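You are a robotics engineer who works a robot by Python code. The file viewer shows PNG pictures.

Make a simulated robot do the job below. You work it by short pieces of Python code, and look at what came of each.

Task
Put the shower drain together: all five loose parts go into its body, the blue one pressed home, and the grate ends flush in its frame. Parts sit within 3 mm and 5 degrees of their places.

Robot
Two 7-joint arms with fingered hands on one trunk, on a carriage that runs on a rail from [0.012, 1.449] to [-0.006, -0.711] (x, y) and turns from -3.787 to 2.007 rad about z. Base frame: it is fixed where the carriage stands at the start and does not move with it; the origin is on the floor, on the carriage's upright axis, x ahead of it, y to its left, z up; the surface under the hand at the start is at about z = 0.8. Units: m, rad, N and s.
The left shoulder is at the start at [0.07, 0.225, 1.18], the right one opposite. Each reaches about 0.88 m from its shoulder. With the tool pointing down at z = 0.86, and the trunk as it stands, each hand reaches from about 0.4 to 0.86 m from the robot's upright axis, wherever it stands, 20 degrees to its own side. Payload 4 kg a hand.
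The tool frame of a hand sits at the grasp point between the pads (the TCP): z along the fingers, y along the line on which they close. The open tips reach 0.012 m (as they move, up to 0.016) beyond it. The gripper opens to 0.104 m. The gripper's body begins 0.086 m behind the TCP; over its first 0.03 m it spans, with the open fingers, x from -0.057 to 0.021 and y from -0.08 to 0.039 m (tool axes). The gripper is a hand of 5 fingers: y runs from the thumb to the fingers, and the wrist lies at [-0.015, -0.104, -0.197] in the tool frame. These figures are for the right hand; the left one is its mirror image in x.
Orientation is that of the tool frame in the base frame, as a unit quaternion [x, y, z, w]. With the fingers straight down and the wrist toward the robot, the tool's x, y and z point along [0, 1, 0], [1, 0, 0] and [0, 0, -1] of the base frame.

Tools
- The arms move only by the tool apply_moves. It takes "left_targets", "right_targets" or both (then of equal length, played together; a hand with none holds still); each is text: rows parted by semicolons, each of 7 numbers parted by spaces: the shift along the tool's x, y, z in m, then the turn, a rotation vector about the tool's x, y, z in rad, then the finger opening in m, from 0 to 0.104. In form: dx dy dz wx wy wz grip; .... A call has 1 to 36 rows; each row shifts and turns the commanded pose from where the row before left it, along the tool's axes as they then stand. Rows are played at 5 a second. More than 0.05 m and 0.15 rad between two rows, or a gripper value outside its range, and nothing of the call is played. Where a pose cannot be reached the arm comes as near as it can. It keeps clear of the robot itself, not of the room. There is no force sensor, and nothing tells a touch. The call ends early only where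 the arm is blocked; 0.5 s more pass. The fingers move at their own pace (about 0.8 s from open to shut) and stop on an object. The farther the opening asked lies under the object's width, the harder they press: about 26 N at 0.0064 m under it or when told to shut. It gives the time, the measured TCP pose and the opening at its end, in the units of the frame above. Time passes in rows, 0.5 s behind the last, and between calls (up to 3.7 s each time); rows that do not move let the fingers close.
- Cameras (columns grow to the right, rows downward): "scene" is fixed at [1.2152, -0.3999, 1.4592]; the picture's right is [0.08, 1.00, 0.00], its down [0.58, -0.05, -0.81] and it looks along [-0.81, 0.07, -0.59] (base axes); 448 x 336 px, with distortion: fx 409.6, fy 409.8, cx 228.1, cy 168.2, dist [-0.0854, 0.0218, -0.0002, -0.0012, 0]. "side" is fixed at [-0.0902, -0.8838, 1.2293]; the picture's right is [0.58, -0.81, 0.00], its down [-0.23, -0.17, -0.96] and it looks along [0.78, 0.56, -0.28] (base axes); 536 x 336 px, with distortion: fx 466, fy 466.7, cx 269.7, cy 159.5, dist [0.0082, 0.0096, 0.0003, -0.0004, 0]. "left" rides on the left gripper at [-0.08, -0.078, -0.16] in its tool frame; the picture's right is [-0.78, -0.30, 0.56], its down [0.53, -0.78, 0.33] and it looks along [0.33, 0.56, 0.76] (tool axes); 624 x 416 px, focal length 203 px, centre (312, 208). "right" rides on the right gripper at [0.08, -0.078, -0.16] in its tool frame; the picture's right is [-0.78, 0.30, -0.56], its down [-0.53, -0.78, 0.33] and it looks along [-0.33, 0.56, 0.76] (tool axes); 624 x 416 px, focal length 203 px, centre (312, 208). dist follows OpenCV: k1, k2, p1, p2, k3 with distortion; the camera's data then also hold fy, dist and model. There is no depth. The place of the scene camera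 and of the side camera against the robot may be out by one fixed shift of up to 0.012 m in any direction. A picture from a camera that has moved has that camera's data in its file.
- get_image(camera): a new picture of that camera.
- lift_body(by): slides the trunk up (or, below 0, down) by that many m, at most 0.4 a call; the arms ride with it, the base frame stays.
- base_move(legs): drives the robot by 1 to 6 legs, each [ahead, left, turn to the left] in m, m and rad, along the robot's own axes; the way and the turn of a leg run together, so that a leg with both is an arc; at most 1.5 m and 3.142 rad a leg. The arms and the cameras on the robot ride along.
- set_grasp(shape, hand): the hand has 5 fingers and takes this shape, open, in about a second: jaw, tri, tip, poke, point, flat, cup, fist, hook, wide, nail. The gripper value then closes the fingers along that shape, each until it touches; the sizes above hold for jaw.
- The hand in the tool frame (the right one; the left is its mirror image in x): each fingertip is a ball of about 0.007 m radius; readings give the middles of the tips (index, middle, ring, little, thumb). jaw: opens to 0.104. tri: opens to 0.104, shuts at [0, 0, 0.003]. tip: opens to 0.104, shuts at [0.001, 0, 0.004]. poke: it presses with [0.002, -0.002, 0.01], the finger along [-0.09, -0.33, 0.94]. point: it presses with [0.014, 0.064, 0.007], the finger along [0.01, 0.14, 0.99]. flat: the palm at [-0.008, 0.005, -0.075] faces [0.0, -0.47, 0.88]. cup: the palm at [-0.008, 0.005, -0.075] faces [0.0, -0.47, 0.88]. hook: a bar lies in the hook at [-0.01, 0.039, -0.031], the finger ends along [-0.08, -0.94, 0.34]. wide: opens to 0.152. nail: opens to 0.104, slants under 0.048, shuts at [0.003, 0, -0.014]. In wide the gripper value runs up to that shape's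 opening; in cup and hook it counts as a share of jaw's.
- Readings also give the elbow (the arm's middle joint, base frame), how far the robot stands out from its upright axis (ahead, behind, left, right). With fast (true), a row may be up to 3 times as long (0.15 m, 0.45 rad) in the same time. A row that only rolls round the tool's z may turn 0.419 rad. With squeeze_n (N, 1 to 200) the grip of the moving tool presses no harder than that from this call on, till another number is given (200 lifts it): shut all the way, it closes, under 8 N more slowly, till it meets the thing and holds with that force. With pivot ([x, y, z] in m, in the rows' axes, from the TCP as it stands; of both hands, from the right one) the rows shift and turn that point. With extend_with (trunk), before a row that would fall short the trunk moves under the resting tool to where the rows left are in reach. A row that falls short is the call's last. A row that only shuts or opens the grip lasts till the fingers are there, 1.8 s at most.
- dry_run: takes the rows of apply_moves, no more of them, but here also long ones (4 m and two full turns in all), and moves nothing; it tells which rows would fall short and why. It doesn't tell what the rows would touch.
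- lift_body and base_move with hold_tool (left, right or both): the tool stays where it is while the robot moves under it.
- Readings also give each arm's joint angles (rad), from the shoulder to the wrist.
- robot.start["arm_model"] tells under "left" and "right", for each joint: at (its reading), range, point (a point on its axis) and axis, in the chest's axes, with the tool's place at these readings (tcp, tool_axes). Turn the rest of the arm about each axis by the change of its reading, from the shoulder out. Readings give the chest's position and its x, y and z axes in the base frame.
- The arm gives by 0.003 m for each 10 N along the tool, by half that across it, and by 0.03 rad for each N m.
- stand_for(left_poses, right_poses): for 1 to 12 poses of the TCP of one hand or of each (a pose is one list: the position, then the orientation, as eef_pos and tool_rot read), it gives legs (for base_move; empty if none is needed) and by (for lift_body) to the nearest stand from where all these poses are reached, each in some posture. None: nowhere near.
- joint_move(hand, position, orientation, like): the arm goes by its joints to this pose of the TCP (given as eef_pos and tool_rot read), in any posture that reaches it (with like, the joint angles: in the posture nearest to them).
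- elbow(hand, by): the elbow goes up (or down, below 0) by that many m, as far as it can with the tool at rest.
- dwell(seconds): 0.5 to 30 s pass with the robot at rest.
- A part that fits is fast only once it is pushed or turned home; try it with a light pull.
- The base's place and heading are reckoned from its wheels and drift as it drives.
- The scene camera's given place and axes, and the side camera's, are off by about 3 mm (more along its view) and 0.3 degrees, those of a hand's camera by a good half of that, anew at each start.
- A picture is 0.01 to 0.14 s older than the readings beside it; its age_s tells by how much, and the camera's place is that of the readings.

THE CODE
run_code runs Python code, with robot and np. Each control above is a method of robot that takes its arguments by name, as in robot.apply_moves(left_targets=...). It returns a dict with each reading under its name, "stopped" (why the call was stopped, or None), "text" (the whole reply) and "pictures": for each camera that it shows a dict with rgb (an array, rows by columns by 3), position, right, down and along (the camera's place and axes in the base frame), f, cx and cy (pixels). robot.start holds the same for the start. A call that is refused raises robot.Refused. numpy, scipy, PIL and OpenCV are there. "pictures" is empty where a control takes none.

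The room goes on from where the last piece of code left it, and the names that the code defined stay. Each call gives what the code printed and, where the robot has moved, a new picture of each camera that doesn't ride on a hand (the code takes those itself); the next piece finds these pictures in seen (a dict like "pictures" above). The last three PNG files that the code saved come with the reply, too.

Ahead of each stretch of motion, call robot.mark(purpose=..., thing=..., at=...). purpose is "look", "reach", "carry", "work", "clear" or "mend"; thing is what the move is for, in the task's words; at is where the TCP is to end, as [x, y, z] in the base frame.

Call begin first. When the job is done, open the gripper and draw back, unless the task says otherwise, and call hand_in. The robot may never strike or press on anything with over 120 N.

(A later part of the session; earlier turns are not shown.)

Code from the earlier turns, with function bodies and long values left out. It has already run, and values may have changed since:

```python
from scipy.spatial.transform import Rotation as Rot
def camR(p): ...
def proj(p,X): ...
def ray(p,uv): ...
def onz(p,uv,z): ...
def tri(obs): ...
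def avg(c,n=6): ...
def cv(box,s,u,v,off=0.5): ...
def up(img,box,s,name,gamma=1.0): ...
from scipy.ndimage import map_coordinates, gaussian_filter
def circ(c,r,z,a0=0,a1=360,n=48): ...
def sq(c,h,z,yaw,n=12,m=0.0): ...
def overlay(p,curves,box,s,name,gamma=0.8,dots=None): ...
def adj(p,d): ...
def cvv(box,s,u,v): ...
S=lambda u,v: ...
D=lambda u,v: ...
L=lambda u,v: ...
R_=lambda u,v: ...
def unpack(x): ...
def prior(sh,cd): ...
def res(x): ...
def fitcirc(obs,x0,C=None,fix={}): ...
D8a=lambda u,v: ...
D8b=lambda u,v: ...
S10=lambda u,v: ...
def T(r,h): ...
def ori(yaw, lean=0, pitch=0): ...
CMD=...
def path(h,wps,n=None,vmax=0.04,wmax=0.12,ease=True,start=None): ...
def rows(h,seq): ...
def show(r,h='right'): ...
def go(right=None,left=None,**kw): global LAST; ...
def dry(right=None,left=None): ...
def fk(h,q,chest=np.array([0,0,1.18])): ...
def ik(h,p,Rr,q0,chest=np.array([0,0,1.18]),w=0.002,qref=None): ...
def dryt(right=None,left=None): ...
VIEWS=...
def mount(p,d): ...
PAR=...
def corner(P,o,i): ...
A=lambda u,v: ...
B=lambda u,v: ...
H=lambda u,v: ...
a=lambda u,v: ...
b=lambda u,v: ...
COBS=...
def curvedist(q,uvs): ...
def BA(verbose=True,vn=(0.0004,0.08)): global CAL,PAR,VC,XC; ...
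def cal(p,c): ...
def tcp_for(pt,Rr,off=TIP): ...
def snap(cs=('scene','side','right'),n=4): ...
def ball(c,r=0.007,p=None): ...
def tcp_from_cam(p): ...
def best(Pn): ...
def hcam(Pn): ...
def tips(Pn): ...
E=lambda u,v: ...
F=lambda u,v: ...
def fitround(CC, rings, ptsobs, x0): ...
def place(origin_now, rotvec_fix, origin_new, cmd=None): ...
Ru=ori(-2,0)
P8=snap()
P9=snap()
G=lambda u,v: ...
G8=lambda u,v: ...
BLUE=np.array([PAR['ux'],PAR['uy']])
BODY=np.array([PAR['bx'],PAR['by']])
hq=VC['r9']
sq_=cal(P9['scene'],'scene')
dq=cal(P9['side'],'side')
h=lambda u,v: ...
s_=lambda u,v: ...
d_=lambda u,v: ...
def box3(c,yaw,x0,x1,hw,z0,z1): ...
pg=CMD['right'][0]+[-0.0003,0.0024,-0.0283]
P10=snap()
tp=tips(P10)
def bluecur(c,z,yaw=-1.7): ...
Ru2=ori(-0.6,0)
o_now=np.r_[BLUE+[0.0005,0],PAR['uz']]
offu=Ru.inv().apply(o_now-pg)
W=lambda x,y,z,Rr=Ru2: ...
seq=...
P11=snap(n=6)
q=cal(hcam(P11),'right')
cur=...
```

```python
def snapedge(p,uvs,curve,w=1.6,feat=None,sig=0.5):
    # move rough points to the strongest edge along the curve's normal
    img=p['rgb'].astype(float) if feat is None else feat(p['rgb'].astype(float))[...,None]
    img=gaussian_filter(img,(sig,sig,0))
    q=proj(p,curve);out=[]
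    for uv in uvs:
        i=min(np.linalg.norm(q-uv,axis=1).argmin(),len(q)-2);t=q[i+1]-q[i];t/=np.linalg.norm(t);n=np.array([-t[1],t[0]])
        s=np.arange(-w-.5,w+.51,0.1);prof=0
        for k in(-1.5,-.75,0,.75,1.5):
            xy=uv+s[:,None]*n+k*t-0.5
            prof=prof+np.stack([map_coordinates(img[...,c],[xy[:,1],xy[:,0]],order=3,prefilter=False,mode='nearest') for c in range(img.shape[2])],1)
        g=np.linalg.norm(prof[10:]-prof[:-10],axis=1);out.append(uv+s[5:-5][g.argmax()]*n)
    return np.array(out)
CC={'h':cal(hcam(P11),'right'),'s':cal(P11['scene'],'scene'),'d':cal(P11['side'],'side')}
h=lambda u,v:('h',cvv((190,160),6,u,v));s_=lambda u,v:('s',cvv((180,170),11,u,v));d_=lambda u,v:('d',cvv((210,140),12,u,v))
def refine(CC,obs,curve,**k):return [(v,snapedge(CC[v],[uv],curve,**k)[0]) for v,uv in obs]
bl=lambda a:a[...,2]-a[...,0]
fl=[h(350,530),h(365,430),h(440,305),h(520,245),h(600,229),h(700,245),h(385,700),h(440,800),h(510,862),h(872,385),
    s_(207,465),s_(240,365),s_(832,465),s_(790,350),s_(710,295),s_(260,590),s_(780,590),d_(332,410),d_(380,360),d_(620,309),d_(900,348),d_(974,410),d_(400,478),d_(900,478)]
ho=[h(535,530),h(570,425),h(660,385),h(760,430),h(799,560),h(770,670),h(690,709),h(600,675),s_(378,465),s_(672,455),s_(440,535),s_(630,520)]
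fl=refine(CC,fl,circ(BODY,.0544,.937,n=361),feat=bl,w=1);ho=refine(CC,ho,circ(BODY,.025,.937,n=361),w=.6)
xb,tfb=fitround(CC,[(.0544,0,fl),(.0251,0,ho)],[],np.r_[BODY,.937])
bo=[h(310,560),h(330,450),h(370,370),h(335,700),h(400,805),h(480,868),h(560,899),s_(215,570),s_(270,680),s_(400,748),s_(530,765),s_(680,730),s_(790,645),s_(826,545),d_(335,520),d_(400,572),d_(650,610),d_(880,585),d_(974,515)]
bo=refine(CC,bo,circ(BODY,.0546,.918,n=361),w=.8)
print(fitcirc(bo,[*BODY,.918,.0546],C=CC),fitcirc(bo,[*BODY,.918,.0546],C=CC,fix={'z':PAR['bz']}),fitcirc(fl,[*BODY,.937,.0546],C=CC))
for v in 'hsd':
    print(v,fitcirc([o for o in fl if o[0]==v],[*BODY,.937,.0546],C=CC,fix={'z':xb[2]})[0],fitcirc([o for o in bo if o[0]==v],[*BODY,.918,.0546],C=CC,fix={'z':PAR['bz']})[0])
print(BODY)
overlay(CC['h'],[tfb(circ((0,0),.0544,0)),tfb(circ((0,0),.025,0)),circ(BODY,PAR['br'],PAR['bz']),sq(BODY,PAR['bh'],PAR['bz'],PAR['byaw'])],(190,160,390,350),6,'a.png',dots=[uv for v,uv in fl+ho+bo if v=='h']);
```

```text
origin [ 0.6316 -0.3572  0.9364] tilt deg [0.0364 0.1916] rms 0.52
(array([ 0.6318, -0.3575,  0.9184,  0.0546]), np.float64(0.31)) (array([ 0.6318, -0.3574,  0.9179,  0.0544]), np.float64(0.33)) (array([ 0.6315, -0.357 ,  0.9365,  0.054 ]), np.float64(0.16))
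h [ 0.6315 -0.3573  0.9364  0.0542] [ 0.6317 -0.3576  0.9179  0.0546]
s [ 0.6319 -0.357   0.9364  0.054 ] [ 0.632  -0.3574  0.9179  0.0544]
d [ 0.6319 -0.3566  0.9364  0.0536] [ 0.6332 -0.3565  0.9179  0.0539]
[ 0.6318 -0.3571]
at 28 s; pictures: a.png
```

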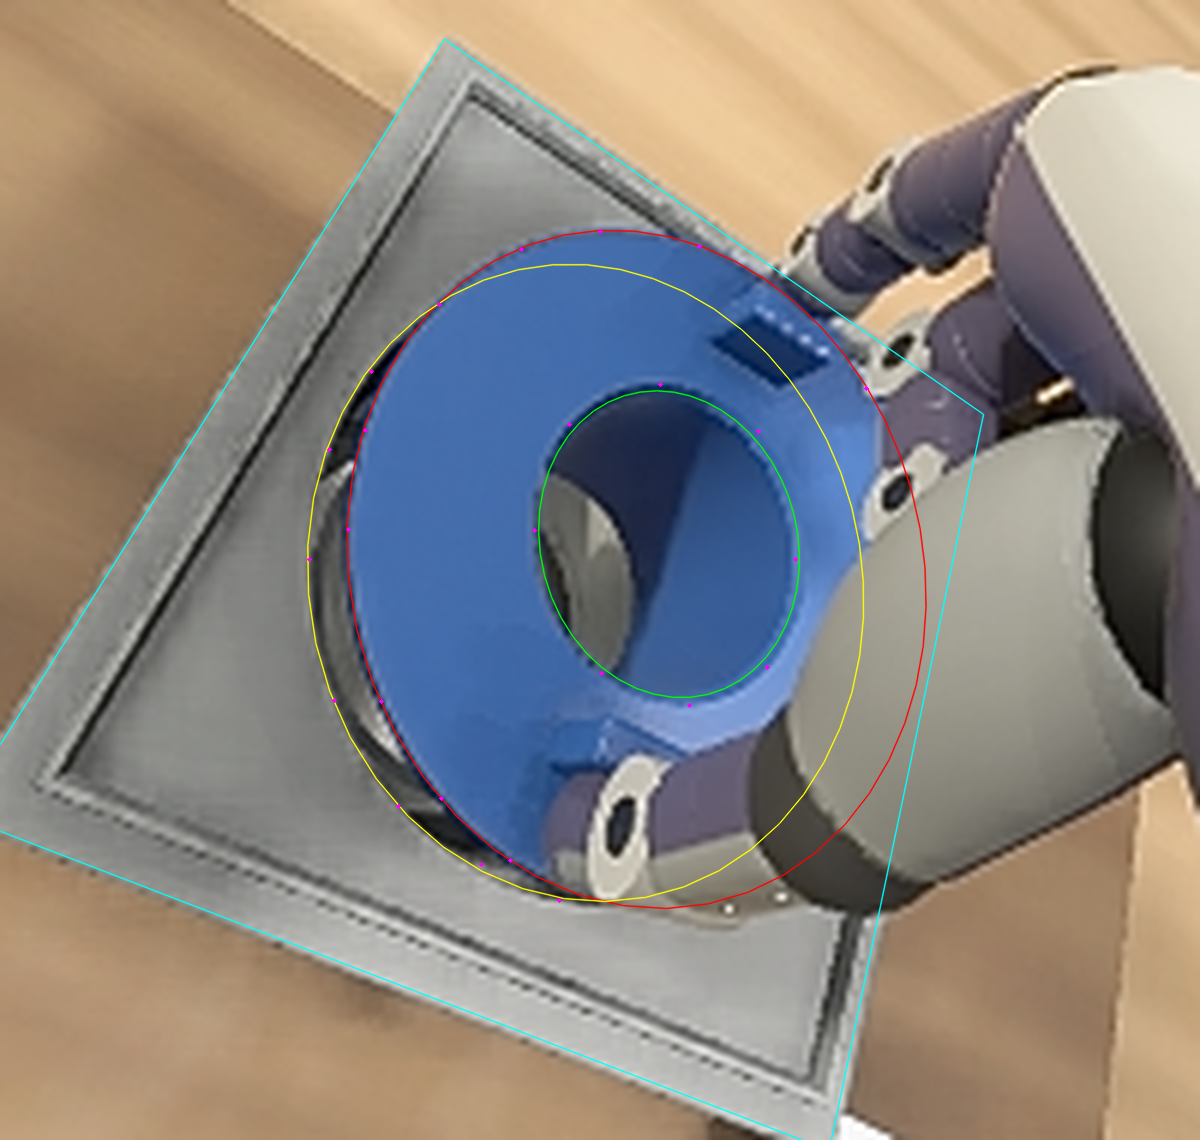

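```python
pb0=CMD['right'][0]+[0.0002,-0.0004,0];zb0=0.9364
Z=lambda z:pb0+[0,0,z-zb0]
seq=[(Z(z),Ru2,0) for z in (0.931,0.925,0.921,0.917,0.912,0.907,0.904)]
r=go(right=seq)
P12=snap(n=5)
def bluecheck(Pn,z,name='a.png'):
    q=cal(hcam(Pn),'right');print('best',best(Pn)[0],'cmd',Pn['cmd'][0])
    cur=[circ(BODY,.054,z),circ(BODY,.0255,z),circ(BODY,PAR['br'],PAR['bz']),sq(BODY,PAR['bh'],PAR['bz'],PAR['byaw'])]
    overlay(q,cur,(220,160,400,340),6,name,0.7)
    overlay(cal(Pn['scene'],'scene'),cur,(180,180,280,260),10,'b.png')
    overlay(cal(Pn['side'],'side'),cur,(210,145,320,215),10,'c.png')
bluecheck(P12,0.904)
```

```text
t 29.9 stopped None right [ 0.633  -0.3565  0.9147] meas-cmd mm [ 0.4  0.1 -0.9] rot deg [ 0.08 -0.08 -0.21] grip 0.0804
 tips [[0.0014, 0.0449, 0.0043], [-0.0093, -0.0021, -0.0579], [-0.0253, -0.0046, -0.0662], [-0.0367, -0.0064, -0.0698], [-0.0014, -0.0461, 0.003]] elbow [0.2372, -0.4861, 1.0405] chest [-0.0005, -0.0003, 1.1795] q [0.801, 0.916, -0.658, 1.621, 0.85, -1.239, 0.463]
best [ 0.632  -0.3566  0.9152] cmd [ 0.6326 -0.3566  0.9156]
at 30 s; pictures: scene, side, a.png, b.png, c.png
```

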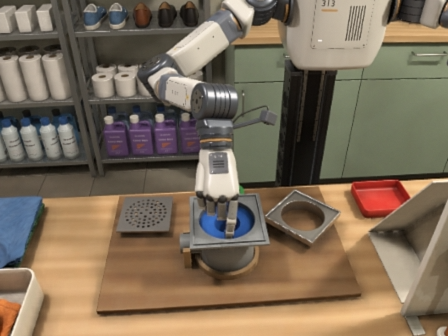

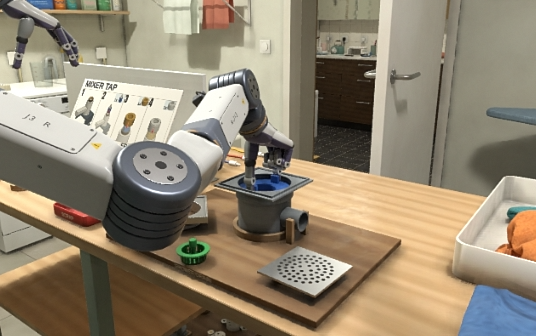

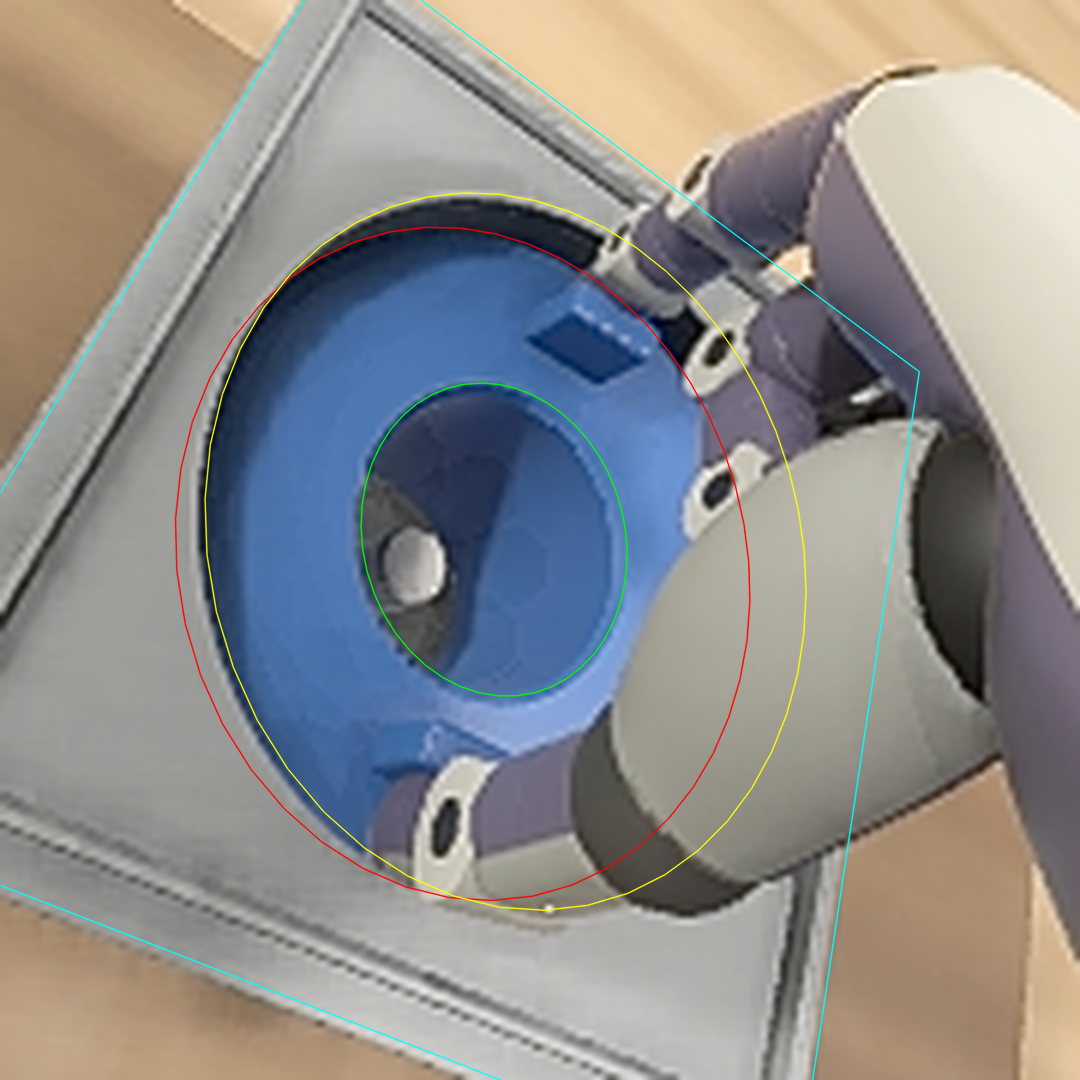

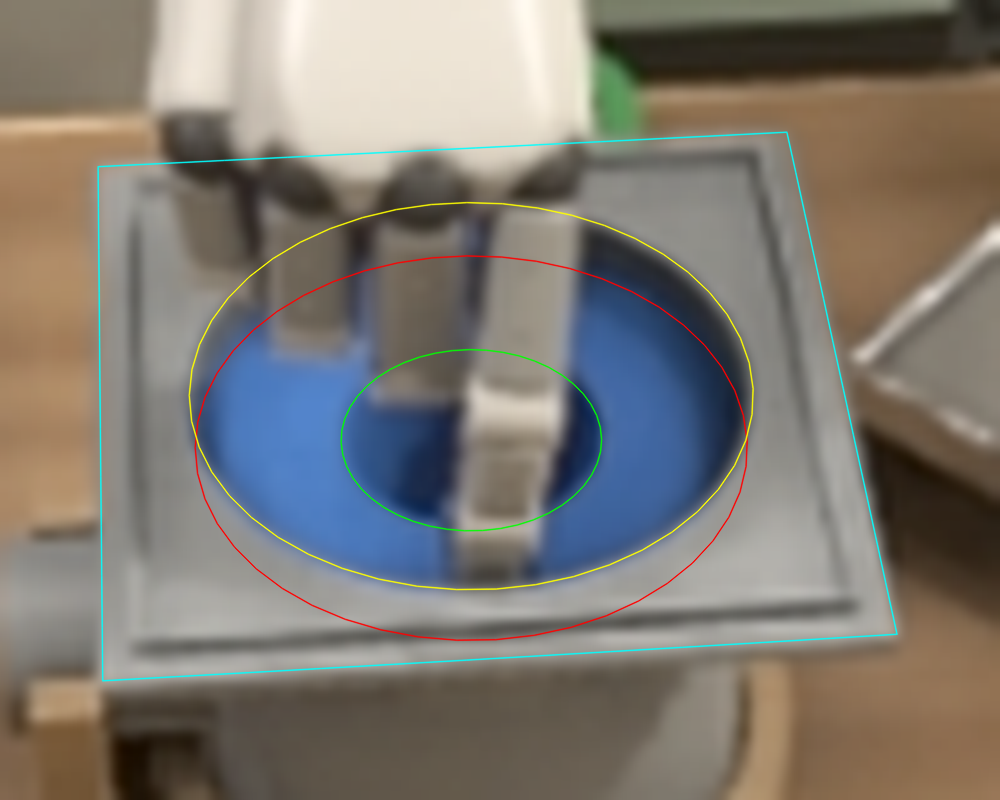

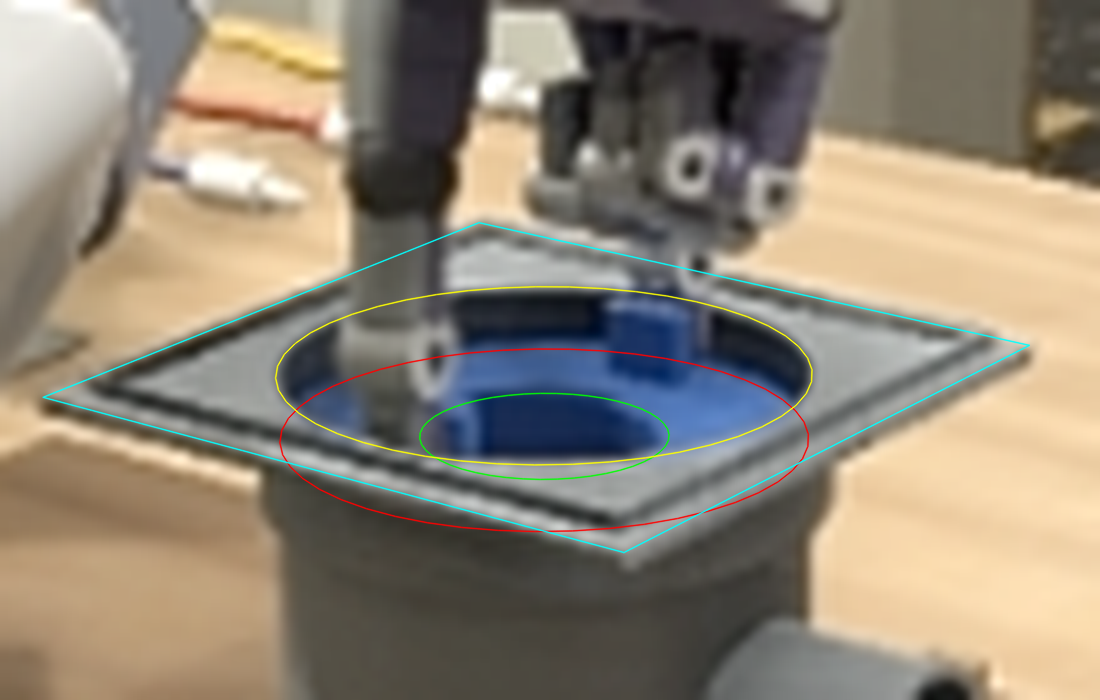

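```python
robot.mark(purpose='work',thing='blue insert',at=Z(0.898).tolist())
seq=[(Z(z),Ru2,0) for z in (0.901,0.898,0.895,0.892,0.890)]
r=go(right=seq)
P13=snap(n=5)
bluecheck(P13,0.898)
```

```text
t 31.1 stopped None right [ 0.6332 -0.3555  0.9108] meas-cmd mm [0.6 1.1 9.2] rot deg [ 0.24 -0.57 -0.05] grip 0.0791
 tips [[-0.0003, 0.044, 0.0039], [-0.0093, -0.0021, -0.0579], [-0.0253, -0.0046, -0.0662], [-0.0367, -0.0064, -0.0698], [-0.0008, -0.047, 0.0027]] elbow [0.2374, -0.4884, 1.0385] chest [-0.0017, 0.0013, 1.1805] q [0.792, 0.909, -0.658, 1.609, 0.845, -1.22, 0.459]
best [ 0.6331 -0.3557  0.9086] cmd [ 0.6326 -0.3566  0.9016]
at 31 s; pictures: scene, side, a.png, b.png, c.png
```

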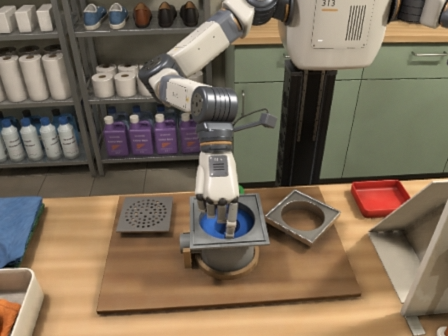

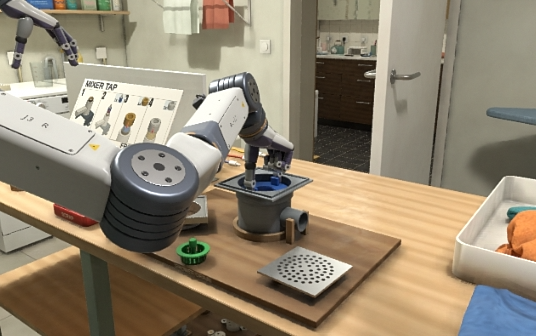

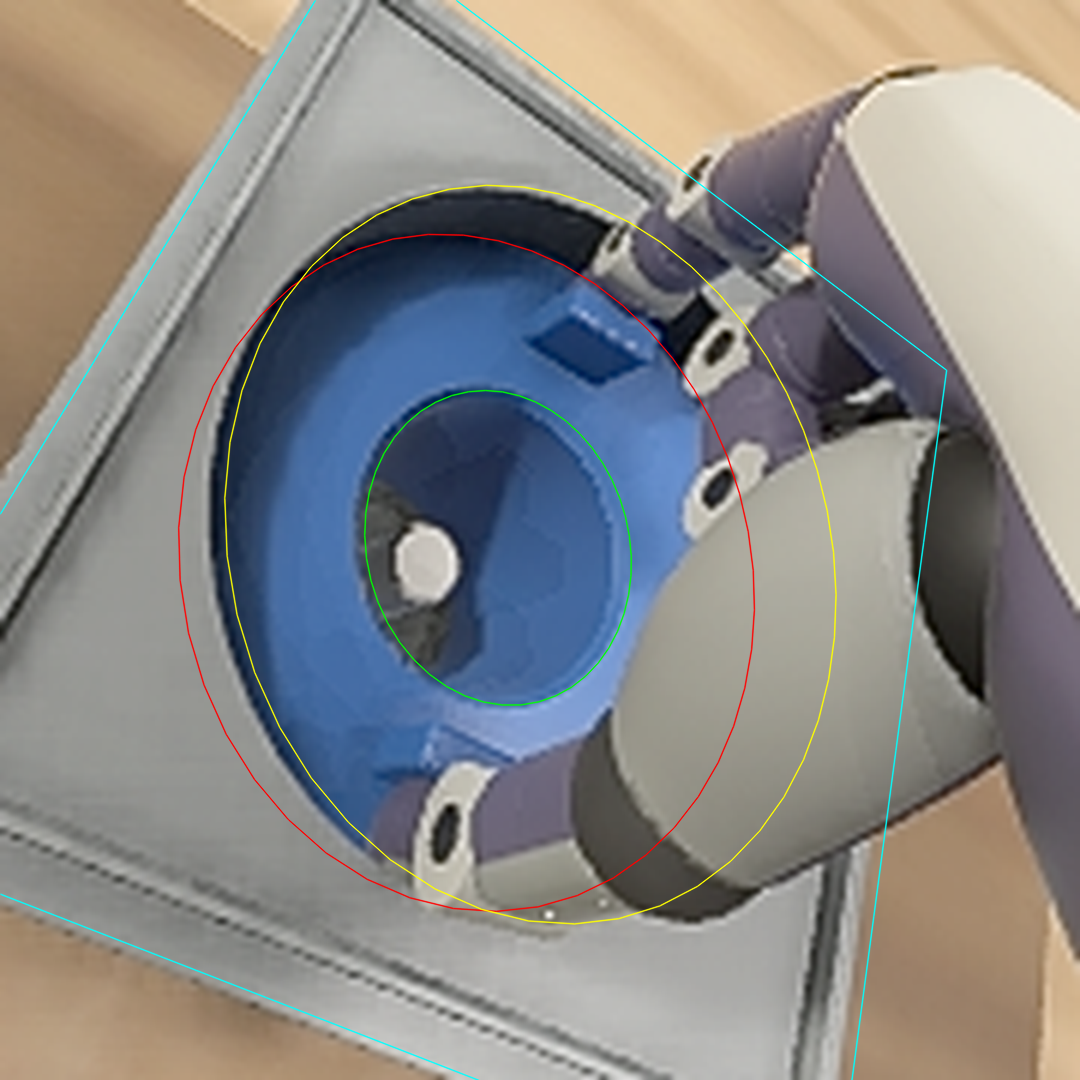

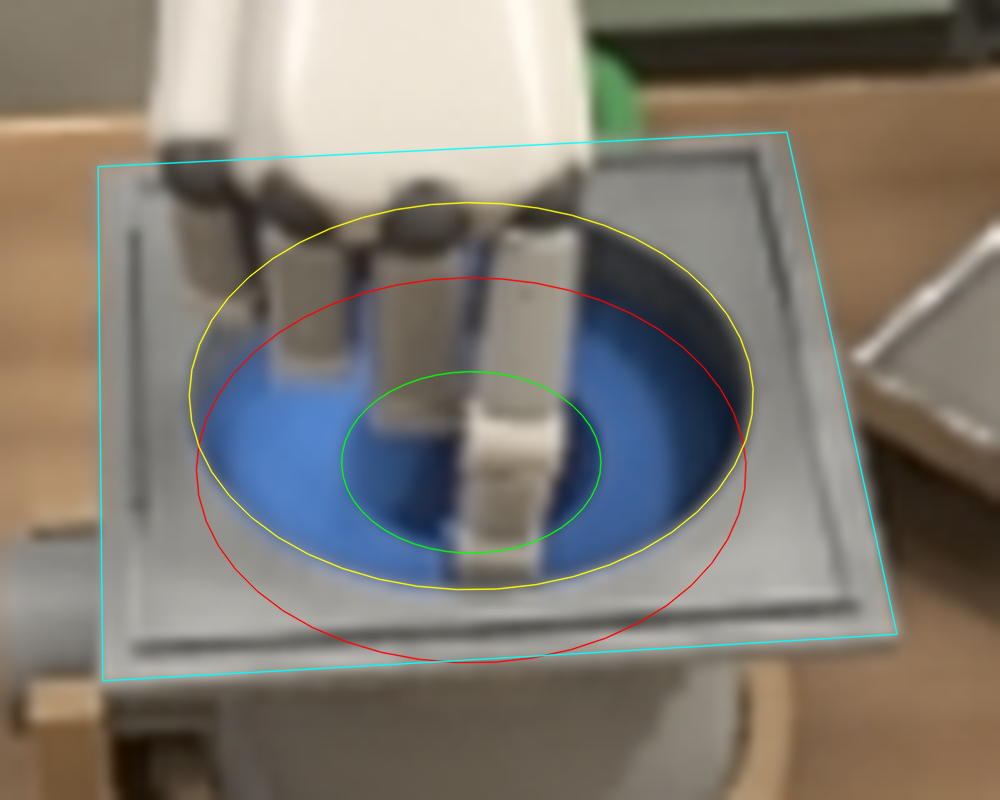

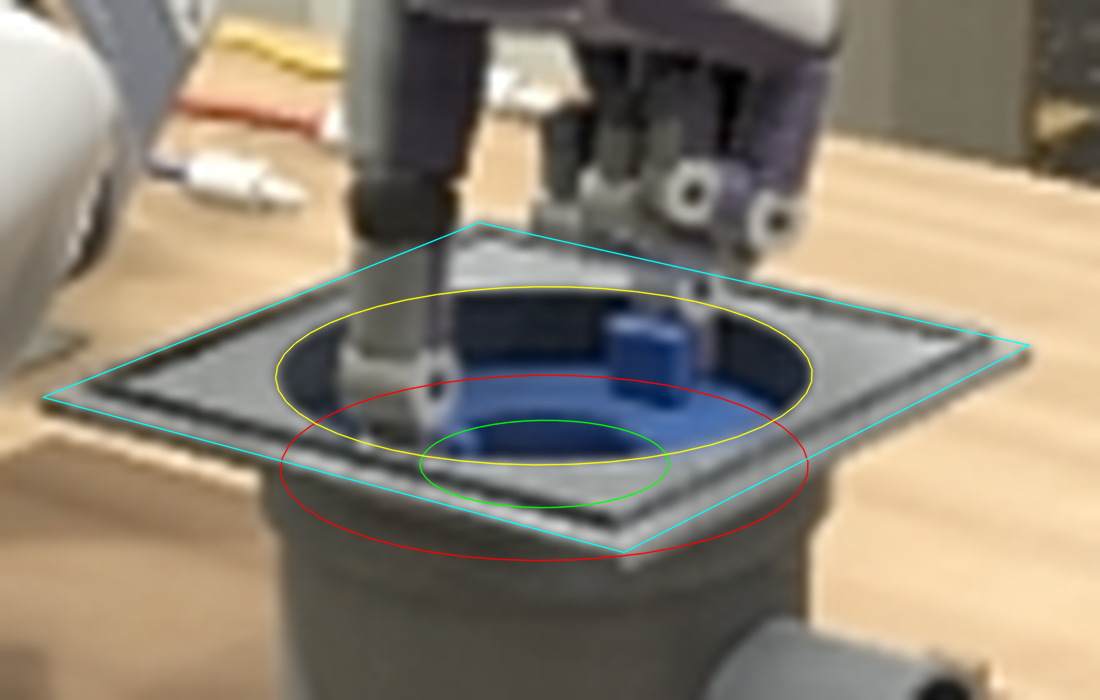

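```python
L9=lambda u,v:('left',cvv((480,130),9,u,v))
outer=[L9(1133,470),L9(1060,310),L9(860,198),L9(620,168),L9(300,205),G8(500,243),G8(802,540),G8(560,950),G8(700,330)]
inner=[L9(1090,470),L9(1010,310),L9(620,190),L9(300,245),G8(500,267),G8(785,540),G8(540,932),G8(690,352),D8b(1030,197),D8b(880,220),D8b(1190,220)]
fx={'x':BODY[0],'y':BODY[1]}
outer=refine(VC,outer,circ(BODY,.0546,.896,n=361),w=.5);inner=refine(VC,inner,circ(BODY,.0505,.896,n=361),w=.5)
print('outer',fitcirc(outer,[*BODY,.896,.0546],C=VC,fix=fx),fitcirc(outer,[*BODY,.896,.0546],C=VC,fix={**fx,'r':.0546}))
print('inner',fitcirc(inner,[*BODY,.896,.0505],C=VC,fix=fx))
def flangez(Pn,z0):
    # far edge of the flange against the bore wall in the side and scene pictures
    out=[]
    for c,a0,a1 in(('side',10,75),('scene',115,150)):
        q=cal(Pn[c],c);cu=circ(BODY,.054,z0,a0,a1,n=8)
        if c=='side':cu=circ(BODY,.054,z0,25,75,n=8)
        e=snapedge(q,proj(q,cu),circ(BODY,.054,z0,n=361),w=1.8,feat=bl)
        out.append(fitcirc([(c,u) for u in e],[*BODY,z0,.054],C={c:q},fix={**fx,'r':.054})[0][2])
    return np.array(out)
print(flangez(P12,.904),flangez(P13,.8995))
up(P11['side']['rgb'],(232,160,296,196),20,'a.png',.6);
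overlay(VC['r8'],[circ(BODY,.0546,.896),circ(BODY,.0505,.896)],(240,190,340,315),9,'b.png',0.5);
```

```text
outer (array([ 0.6318, -0.3571,  0.8961,  0.0543]), np.float64(0.92)) (array([ 0.6318, -0.3571,  0.8955,  0.0546]), np.float64(0.91))
inner (array([ 0.6318, -0.3571,  0.8939,  0.0515]), np.float64(0.59))
[0.9046 0.9052] [0.899  0.8986]
at 31 s; pictures: a.png, b.png
```

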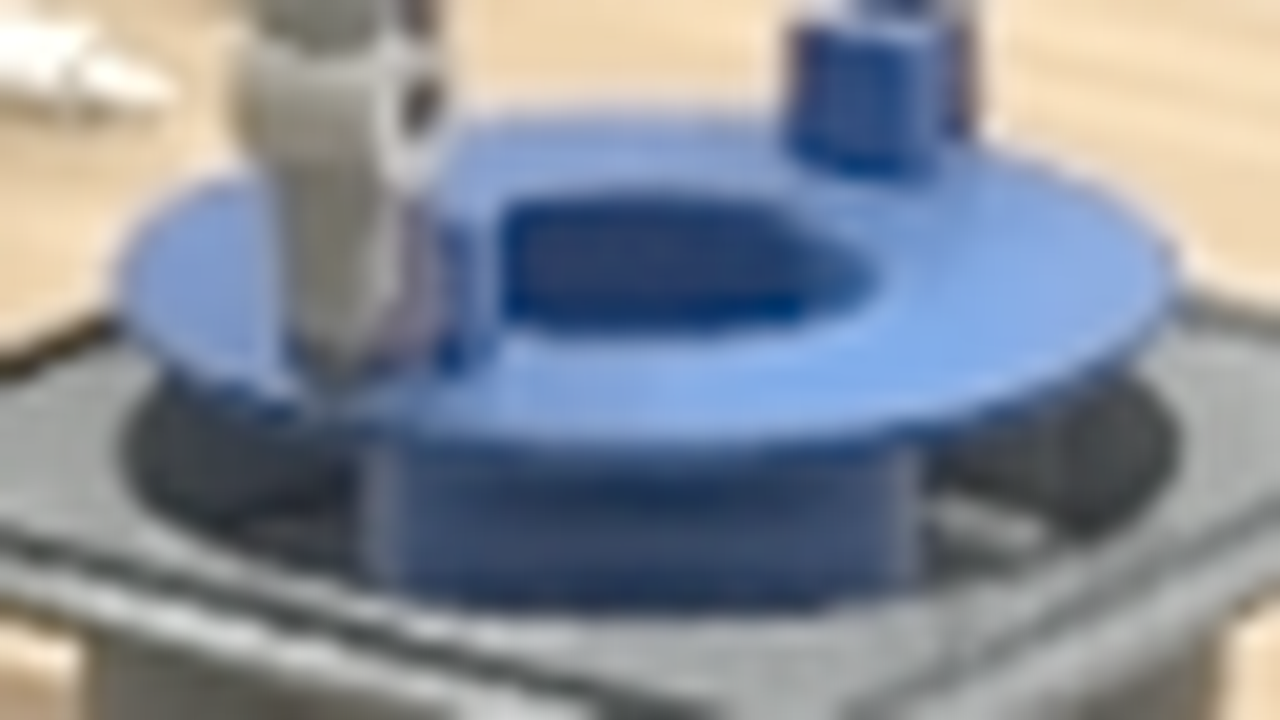

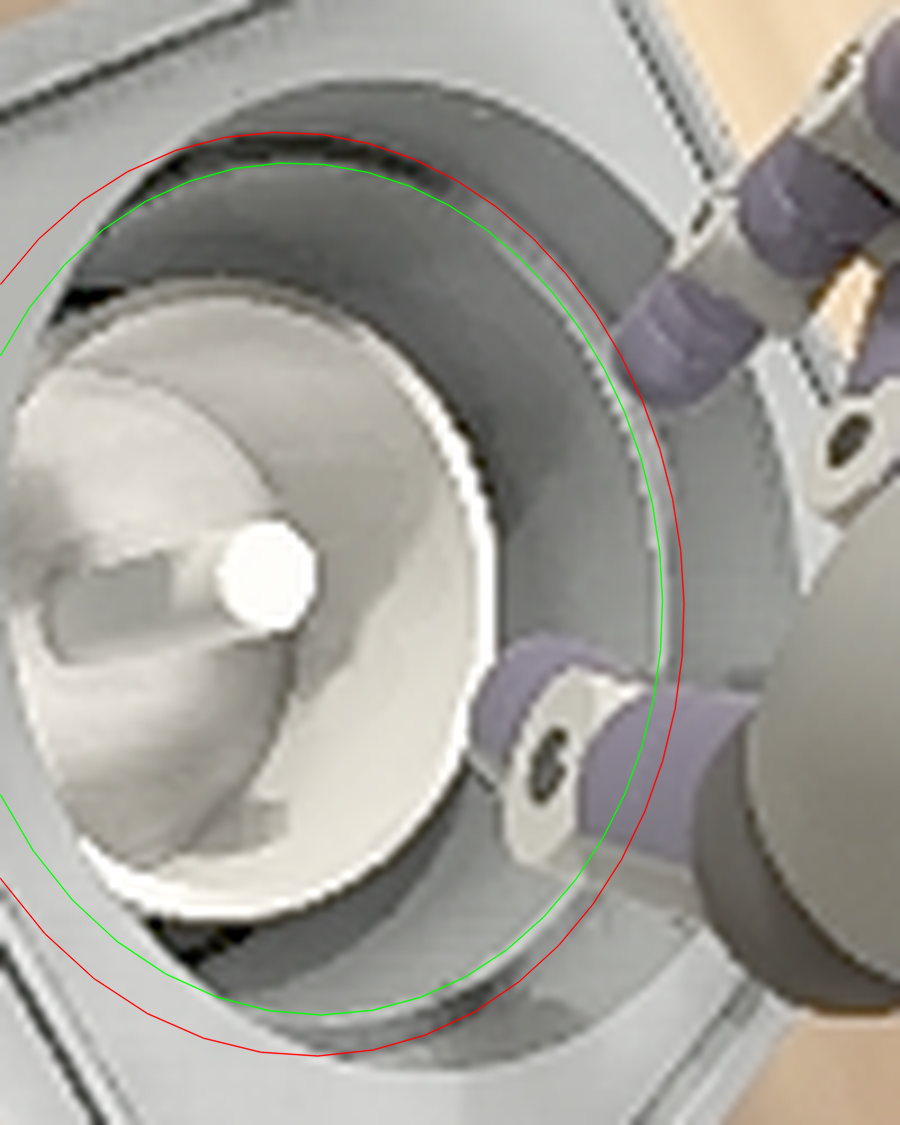

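```python
seq=[(Z(z),Ru2,0) for z in (0.8875,0.885,0.885)]
r=go(right=seq)
P14=snap(n=5)
print(flangez(P14,.8985))
bluecheck(P14,0.8988)
```

```text
t 32.2 stopped None right [ 0.633  -0.3559  0.9116] meas-cmd mm [ 0.4  0.7 15. ] rot deg [ 0.4  -0.57 -0.05] grip 0.0795
 tips [[-0.0003, 0.044, 0.0039], [-0.0093, -0.0021, -0.0579], [-0.0253, -0.0046, -0.0662], [-0.0367, -0.0064, -0.0698], [-0.0021, -0.0474, 0.0032]] elbow [0.2359, -0.4839, 1.0401] chest [-0.0026, 0.0019, 1.1794] q [0.792, 0.908, -0.658, 1.602, 0.846, -1.218, 0.456]
[0.899  0.8986]
best [ 0.6331 -0.3559  0.9066] cmd [ 0.6326 -0.3566  0.8966]
at 32 s; pictures: scene, side, a.png, b.png, c.png
```

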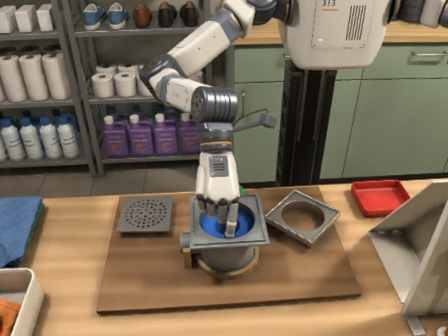

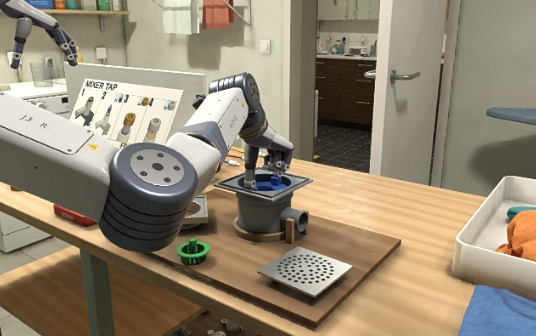

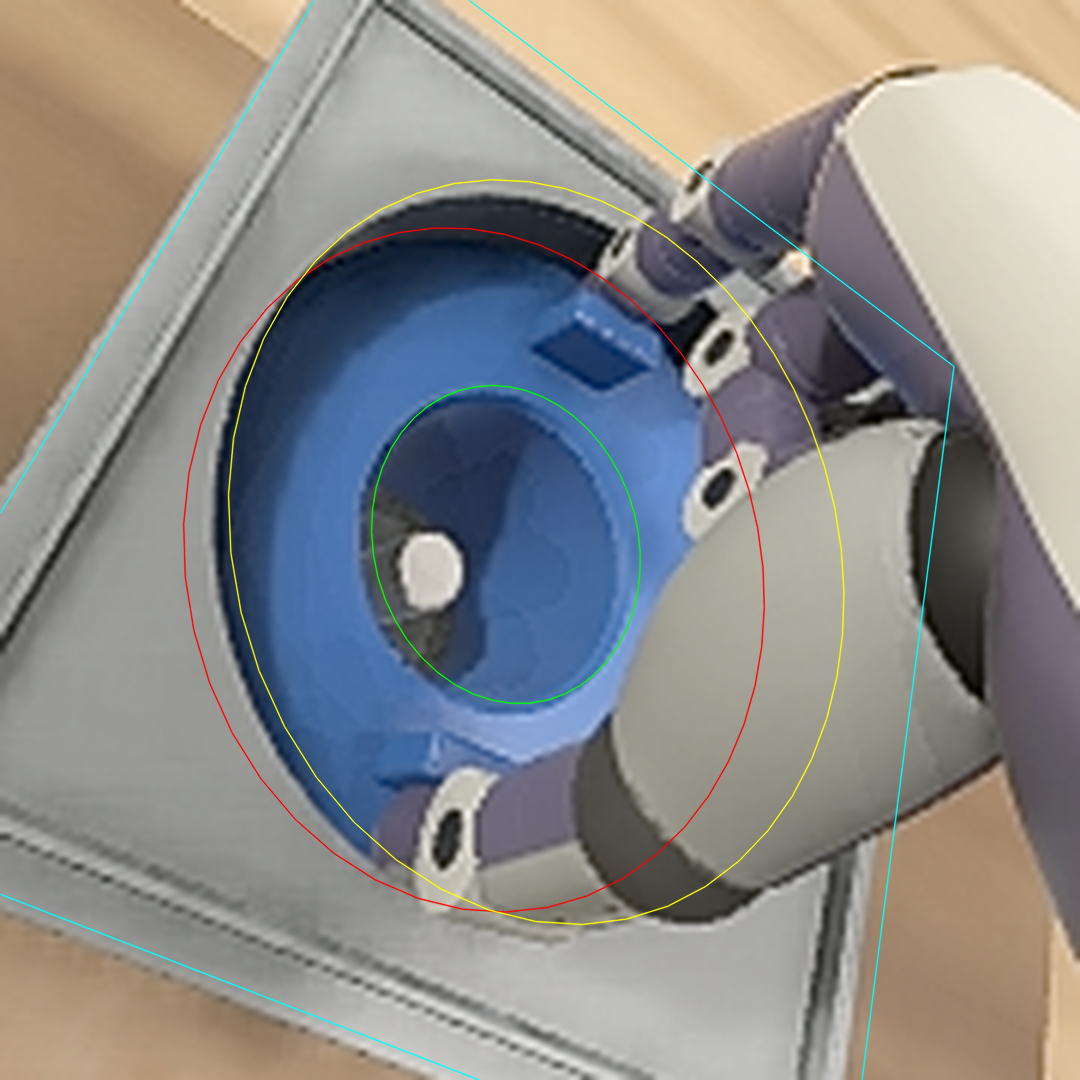

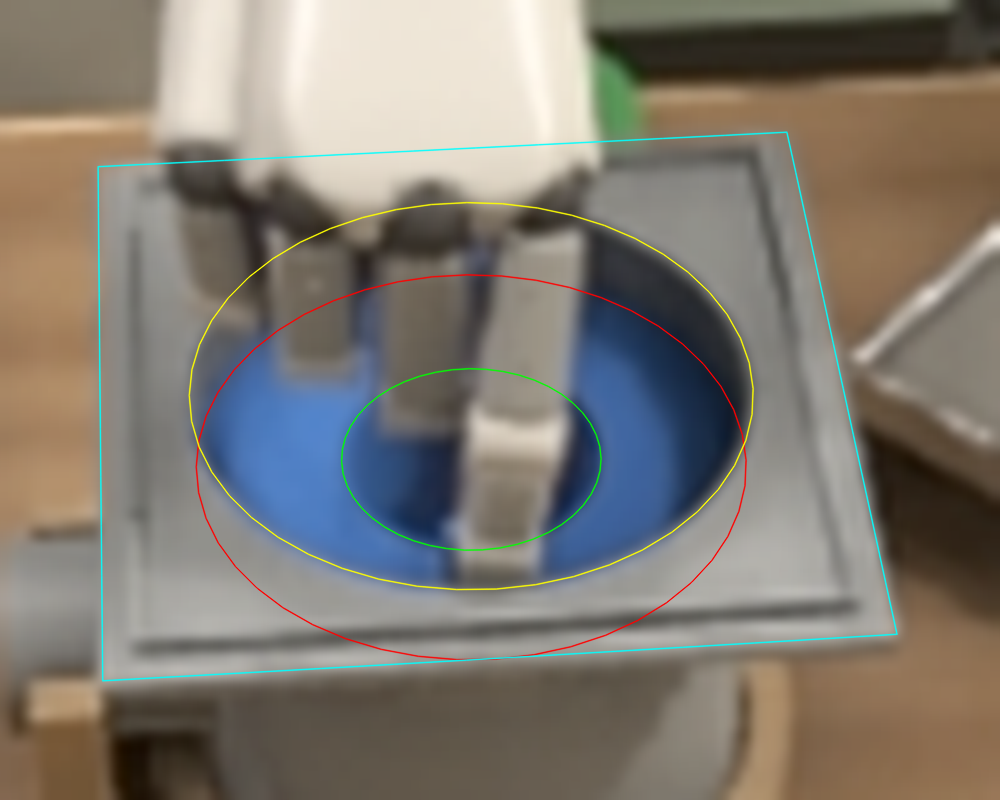

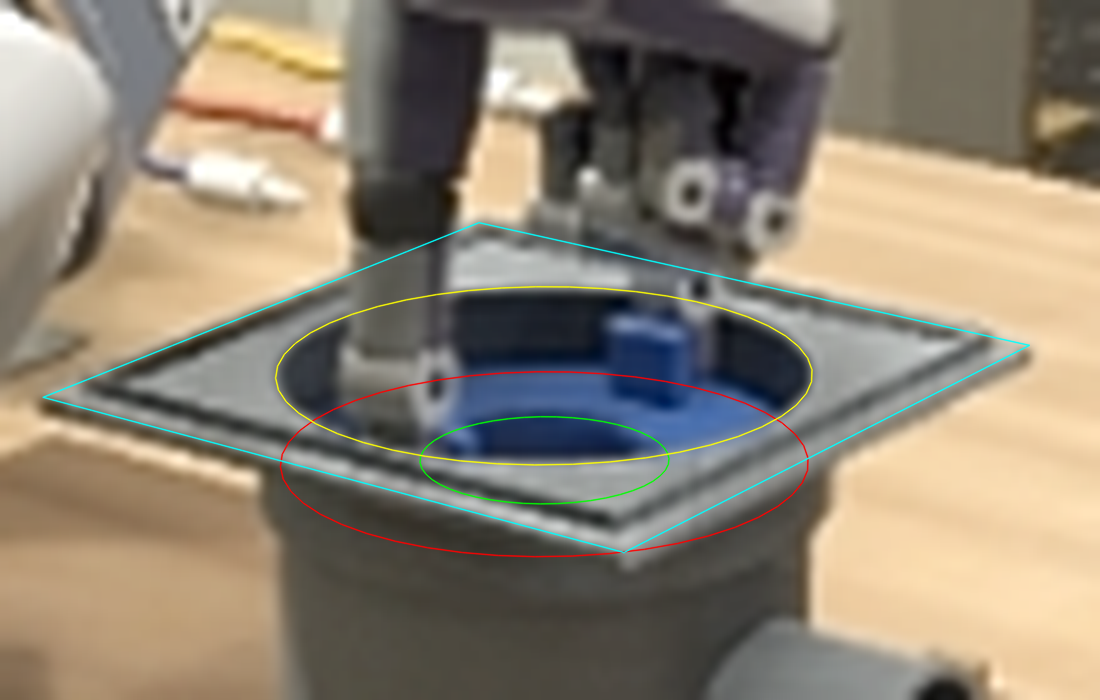

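```python
r=go(right=[(Z(z),Ru2,0) for z in (0.891,0.896,0.899)])
seq=[(Z(z),Ru2,0) for z in (0.899,0.900,0.902,0.904)]
r=go(right=seq,squeeze_n=3)
P15=snap(n=5)
print(flangez(P15,.8995))
bluecheck(P15,0.8992)
```

```text
t 33.0 stopped None right [ 0.6326 -0.3563  0.9118] meas-cmd mm [0.  0.3 1.2] rot deg [-0.   -0.16  0.28] grip 0.0803
 tips [[-0.0003, 0.044, 0.0039], [-0.0093, -0.0021, -0.0579], [-0.0253, -0.0046, -0.0662], [-0.0367, -0.0064, -0.0698], [-0.0008, -0.0469, 0.0019]] elbow [0.2332, -0.4904, 1.0379] chest [-0.0003, 0.0003, 1.1798] q [0.796, 0.909, -0.658, 1.614, 0.845, -1.23, 0.457]
t 34.3 stopped None right [ 0.6326 -0.3576  0.9127] meas-cmd mm [ 0.  -1.  -2.9] rot deg [-0.08 -0.08  0.11] grip 0.0838
 tips [[-0.0008, 0.0447, 0.0048], [-0.0089, -0.003, -0.0551], [-0.0248, -0.0052, -0.0631], [-0.0353, -0.0065, -0.068], [-0.0006, -0.0477, 0.0037]] elbow [0.2364, -0.4882, 1.0386] chest [0.0014, -0.0008, 1.1799] q [0.798, 0.911, -0.656, 1.616, 0.845, -1.237, 0.457]
[0.899 0.899]
best [ 0.6332 -0.3571  0.9137] cmd [ 0.6326 -0.3566  0.9156]
at 34 s; pictures: scene, side, a.png, b.png, c.png
```

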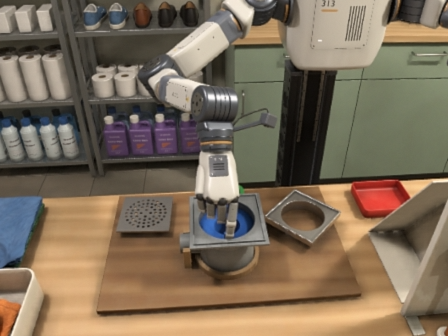

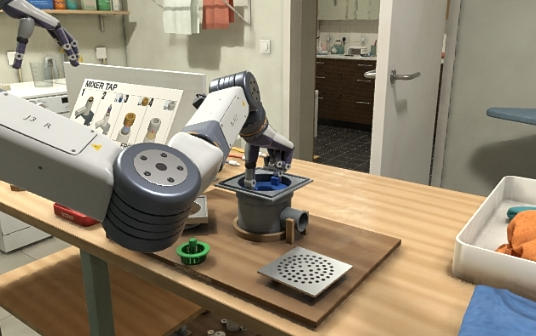

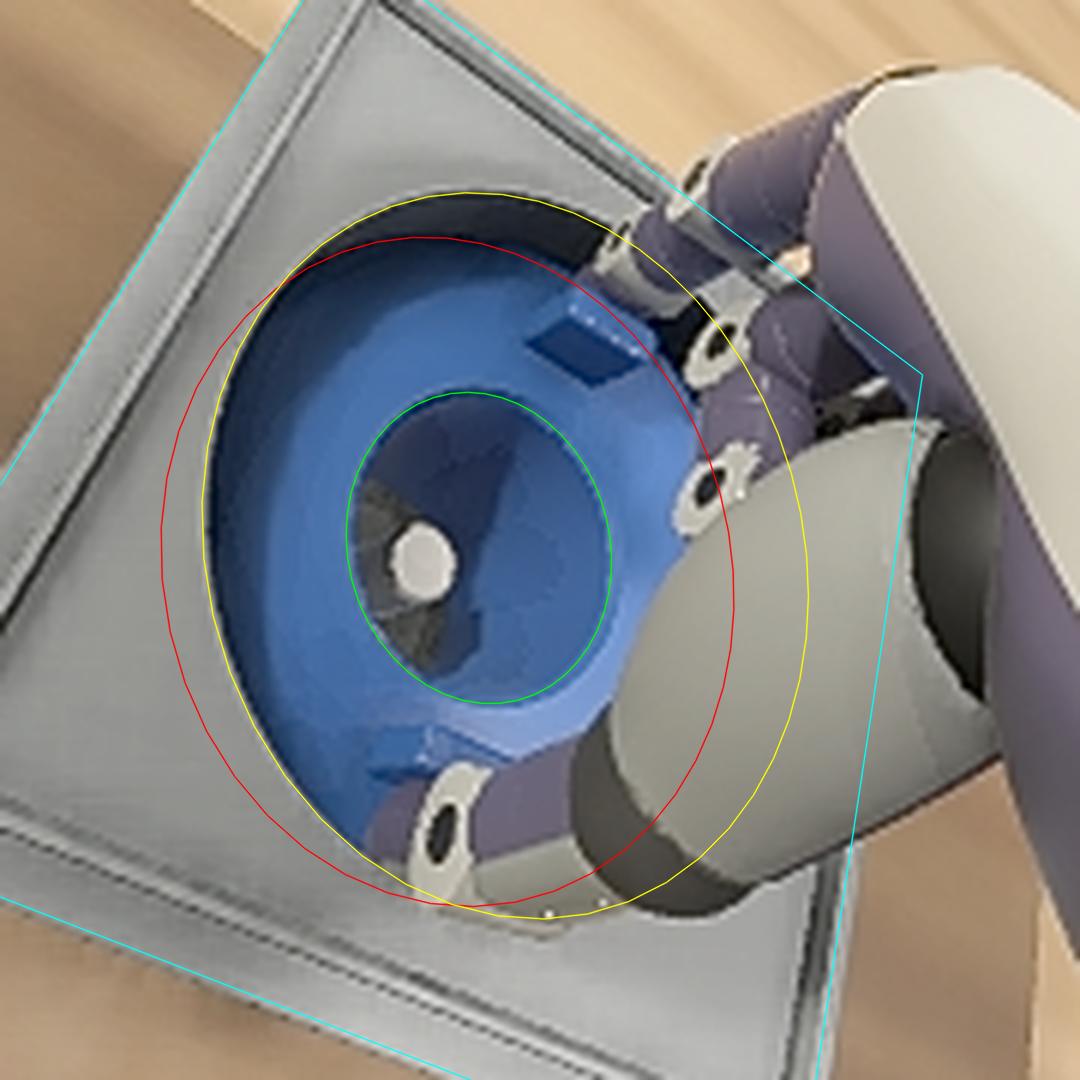

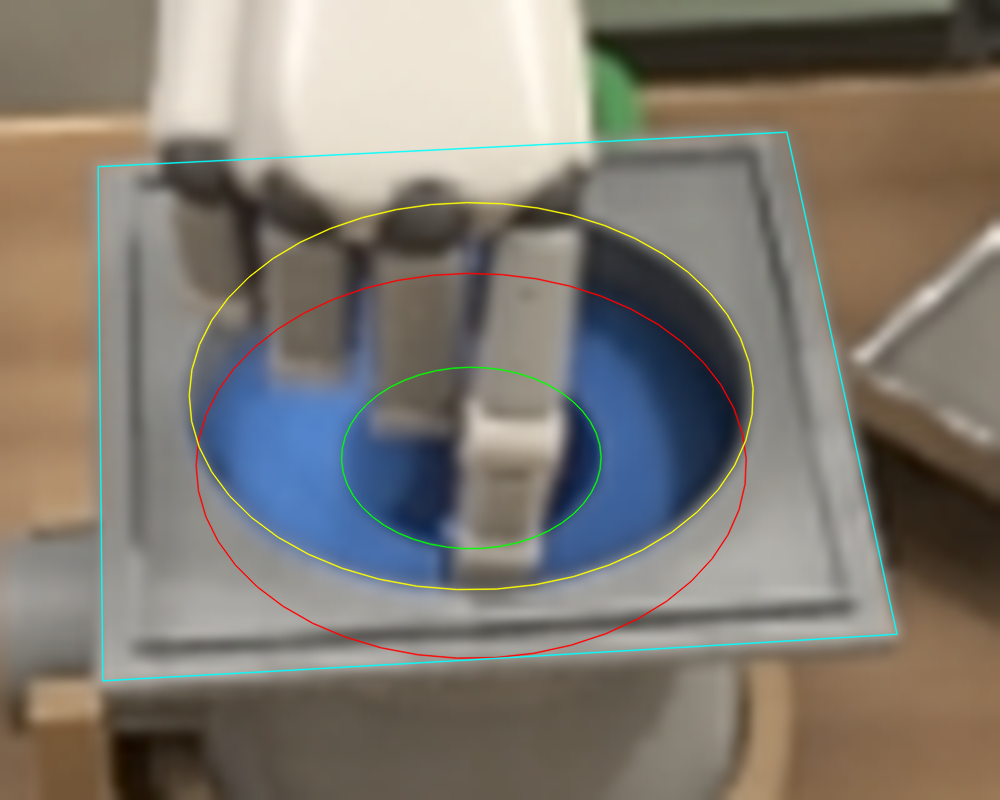

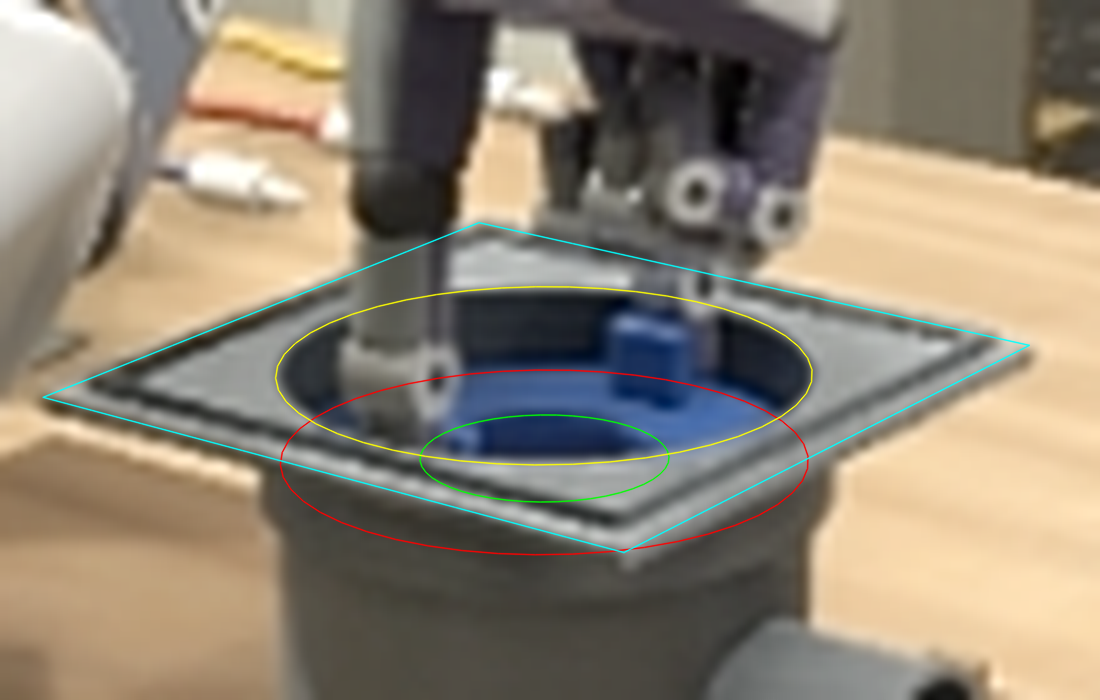

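```python
GRN=np.array([PAR['nx'],PAR['ny']]);Rg=ori(10,0)
p=CMD['right'][0]
robot.mark(purpose='clear',thing='blue insert',at=(p+[0,0,0.035]).tolist())
seq=[(p,Ru2,0.082)]+[(p+[0,0,dz],Ru2,0.082) for dz in (0.004,0.016,0.034)]
r=go(right=seq,squeeze_n=9)
TIP=np.array([0.0,0,0.003])
pgn=tcp_for(np.r_[GRN,0.872],Rg,TIP)
robot.mark(purpose='reach',thing='green strainer',at=tcp_for(np.r_[GRN,0.847],Rg,TIP).tolist())
seq=path('right',[(np.array([0.58,-0.35,0.962]),ori(3),0.06),(np.r_[GRN+[0.03,-0.003],0.945],ori(8),0.035),(np.r_[GRN+[0.002,0],0.90],Rg,0.03),(pgn,Rg,0.03)],vmax=0.032)
d=dryt(right=seq);print(d['text'])
P16=snap(n=4)
bluecheck(P16,0.8992);print(flangez(P16,.8995))
```

```text
t 35.6 stopped None right [ 0.6327 -0.356   0.9485] meas-cmd mm [ 0.1  0.6 -1.1] rot deg [-0.08 -0.08  0.11] grip 0.081
 tips [[-0.0002, 0.0456, 0.0044], [-0.0088, -0.0044, -0.0547], [-0.0248, -0.0052, -0.0631], [-0.0369, -0.0065, -0.0679], [-0.0001, -0.0486, 0.0031]] elbow [0.2421, -0.4858, 1.0495] chest [0.0015, -0.0008, 1.18] q [0.859, 0.915, -0.639, 1.635, 0.876, -1.316, 0.452]
every row is in reach
right fingertips at the last pose, as now bent (base frame): [[0.495, -0.322, 0.871], [0.448, -0.34, 0.93], [0.45, -0.356, 0.938], [0.451, -0.368, 0.943], [0.402, -0.339, 0.872]]
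best [ 0.6333 -0.3567  0.9491] cmd [ 0.6326 -0.3566  0.9496]
[0.9393 0.8994]
at 36 s; pictures: scene, side, a.png, b.png, c.png
```

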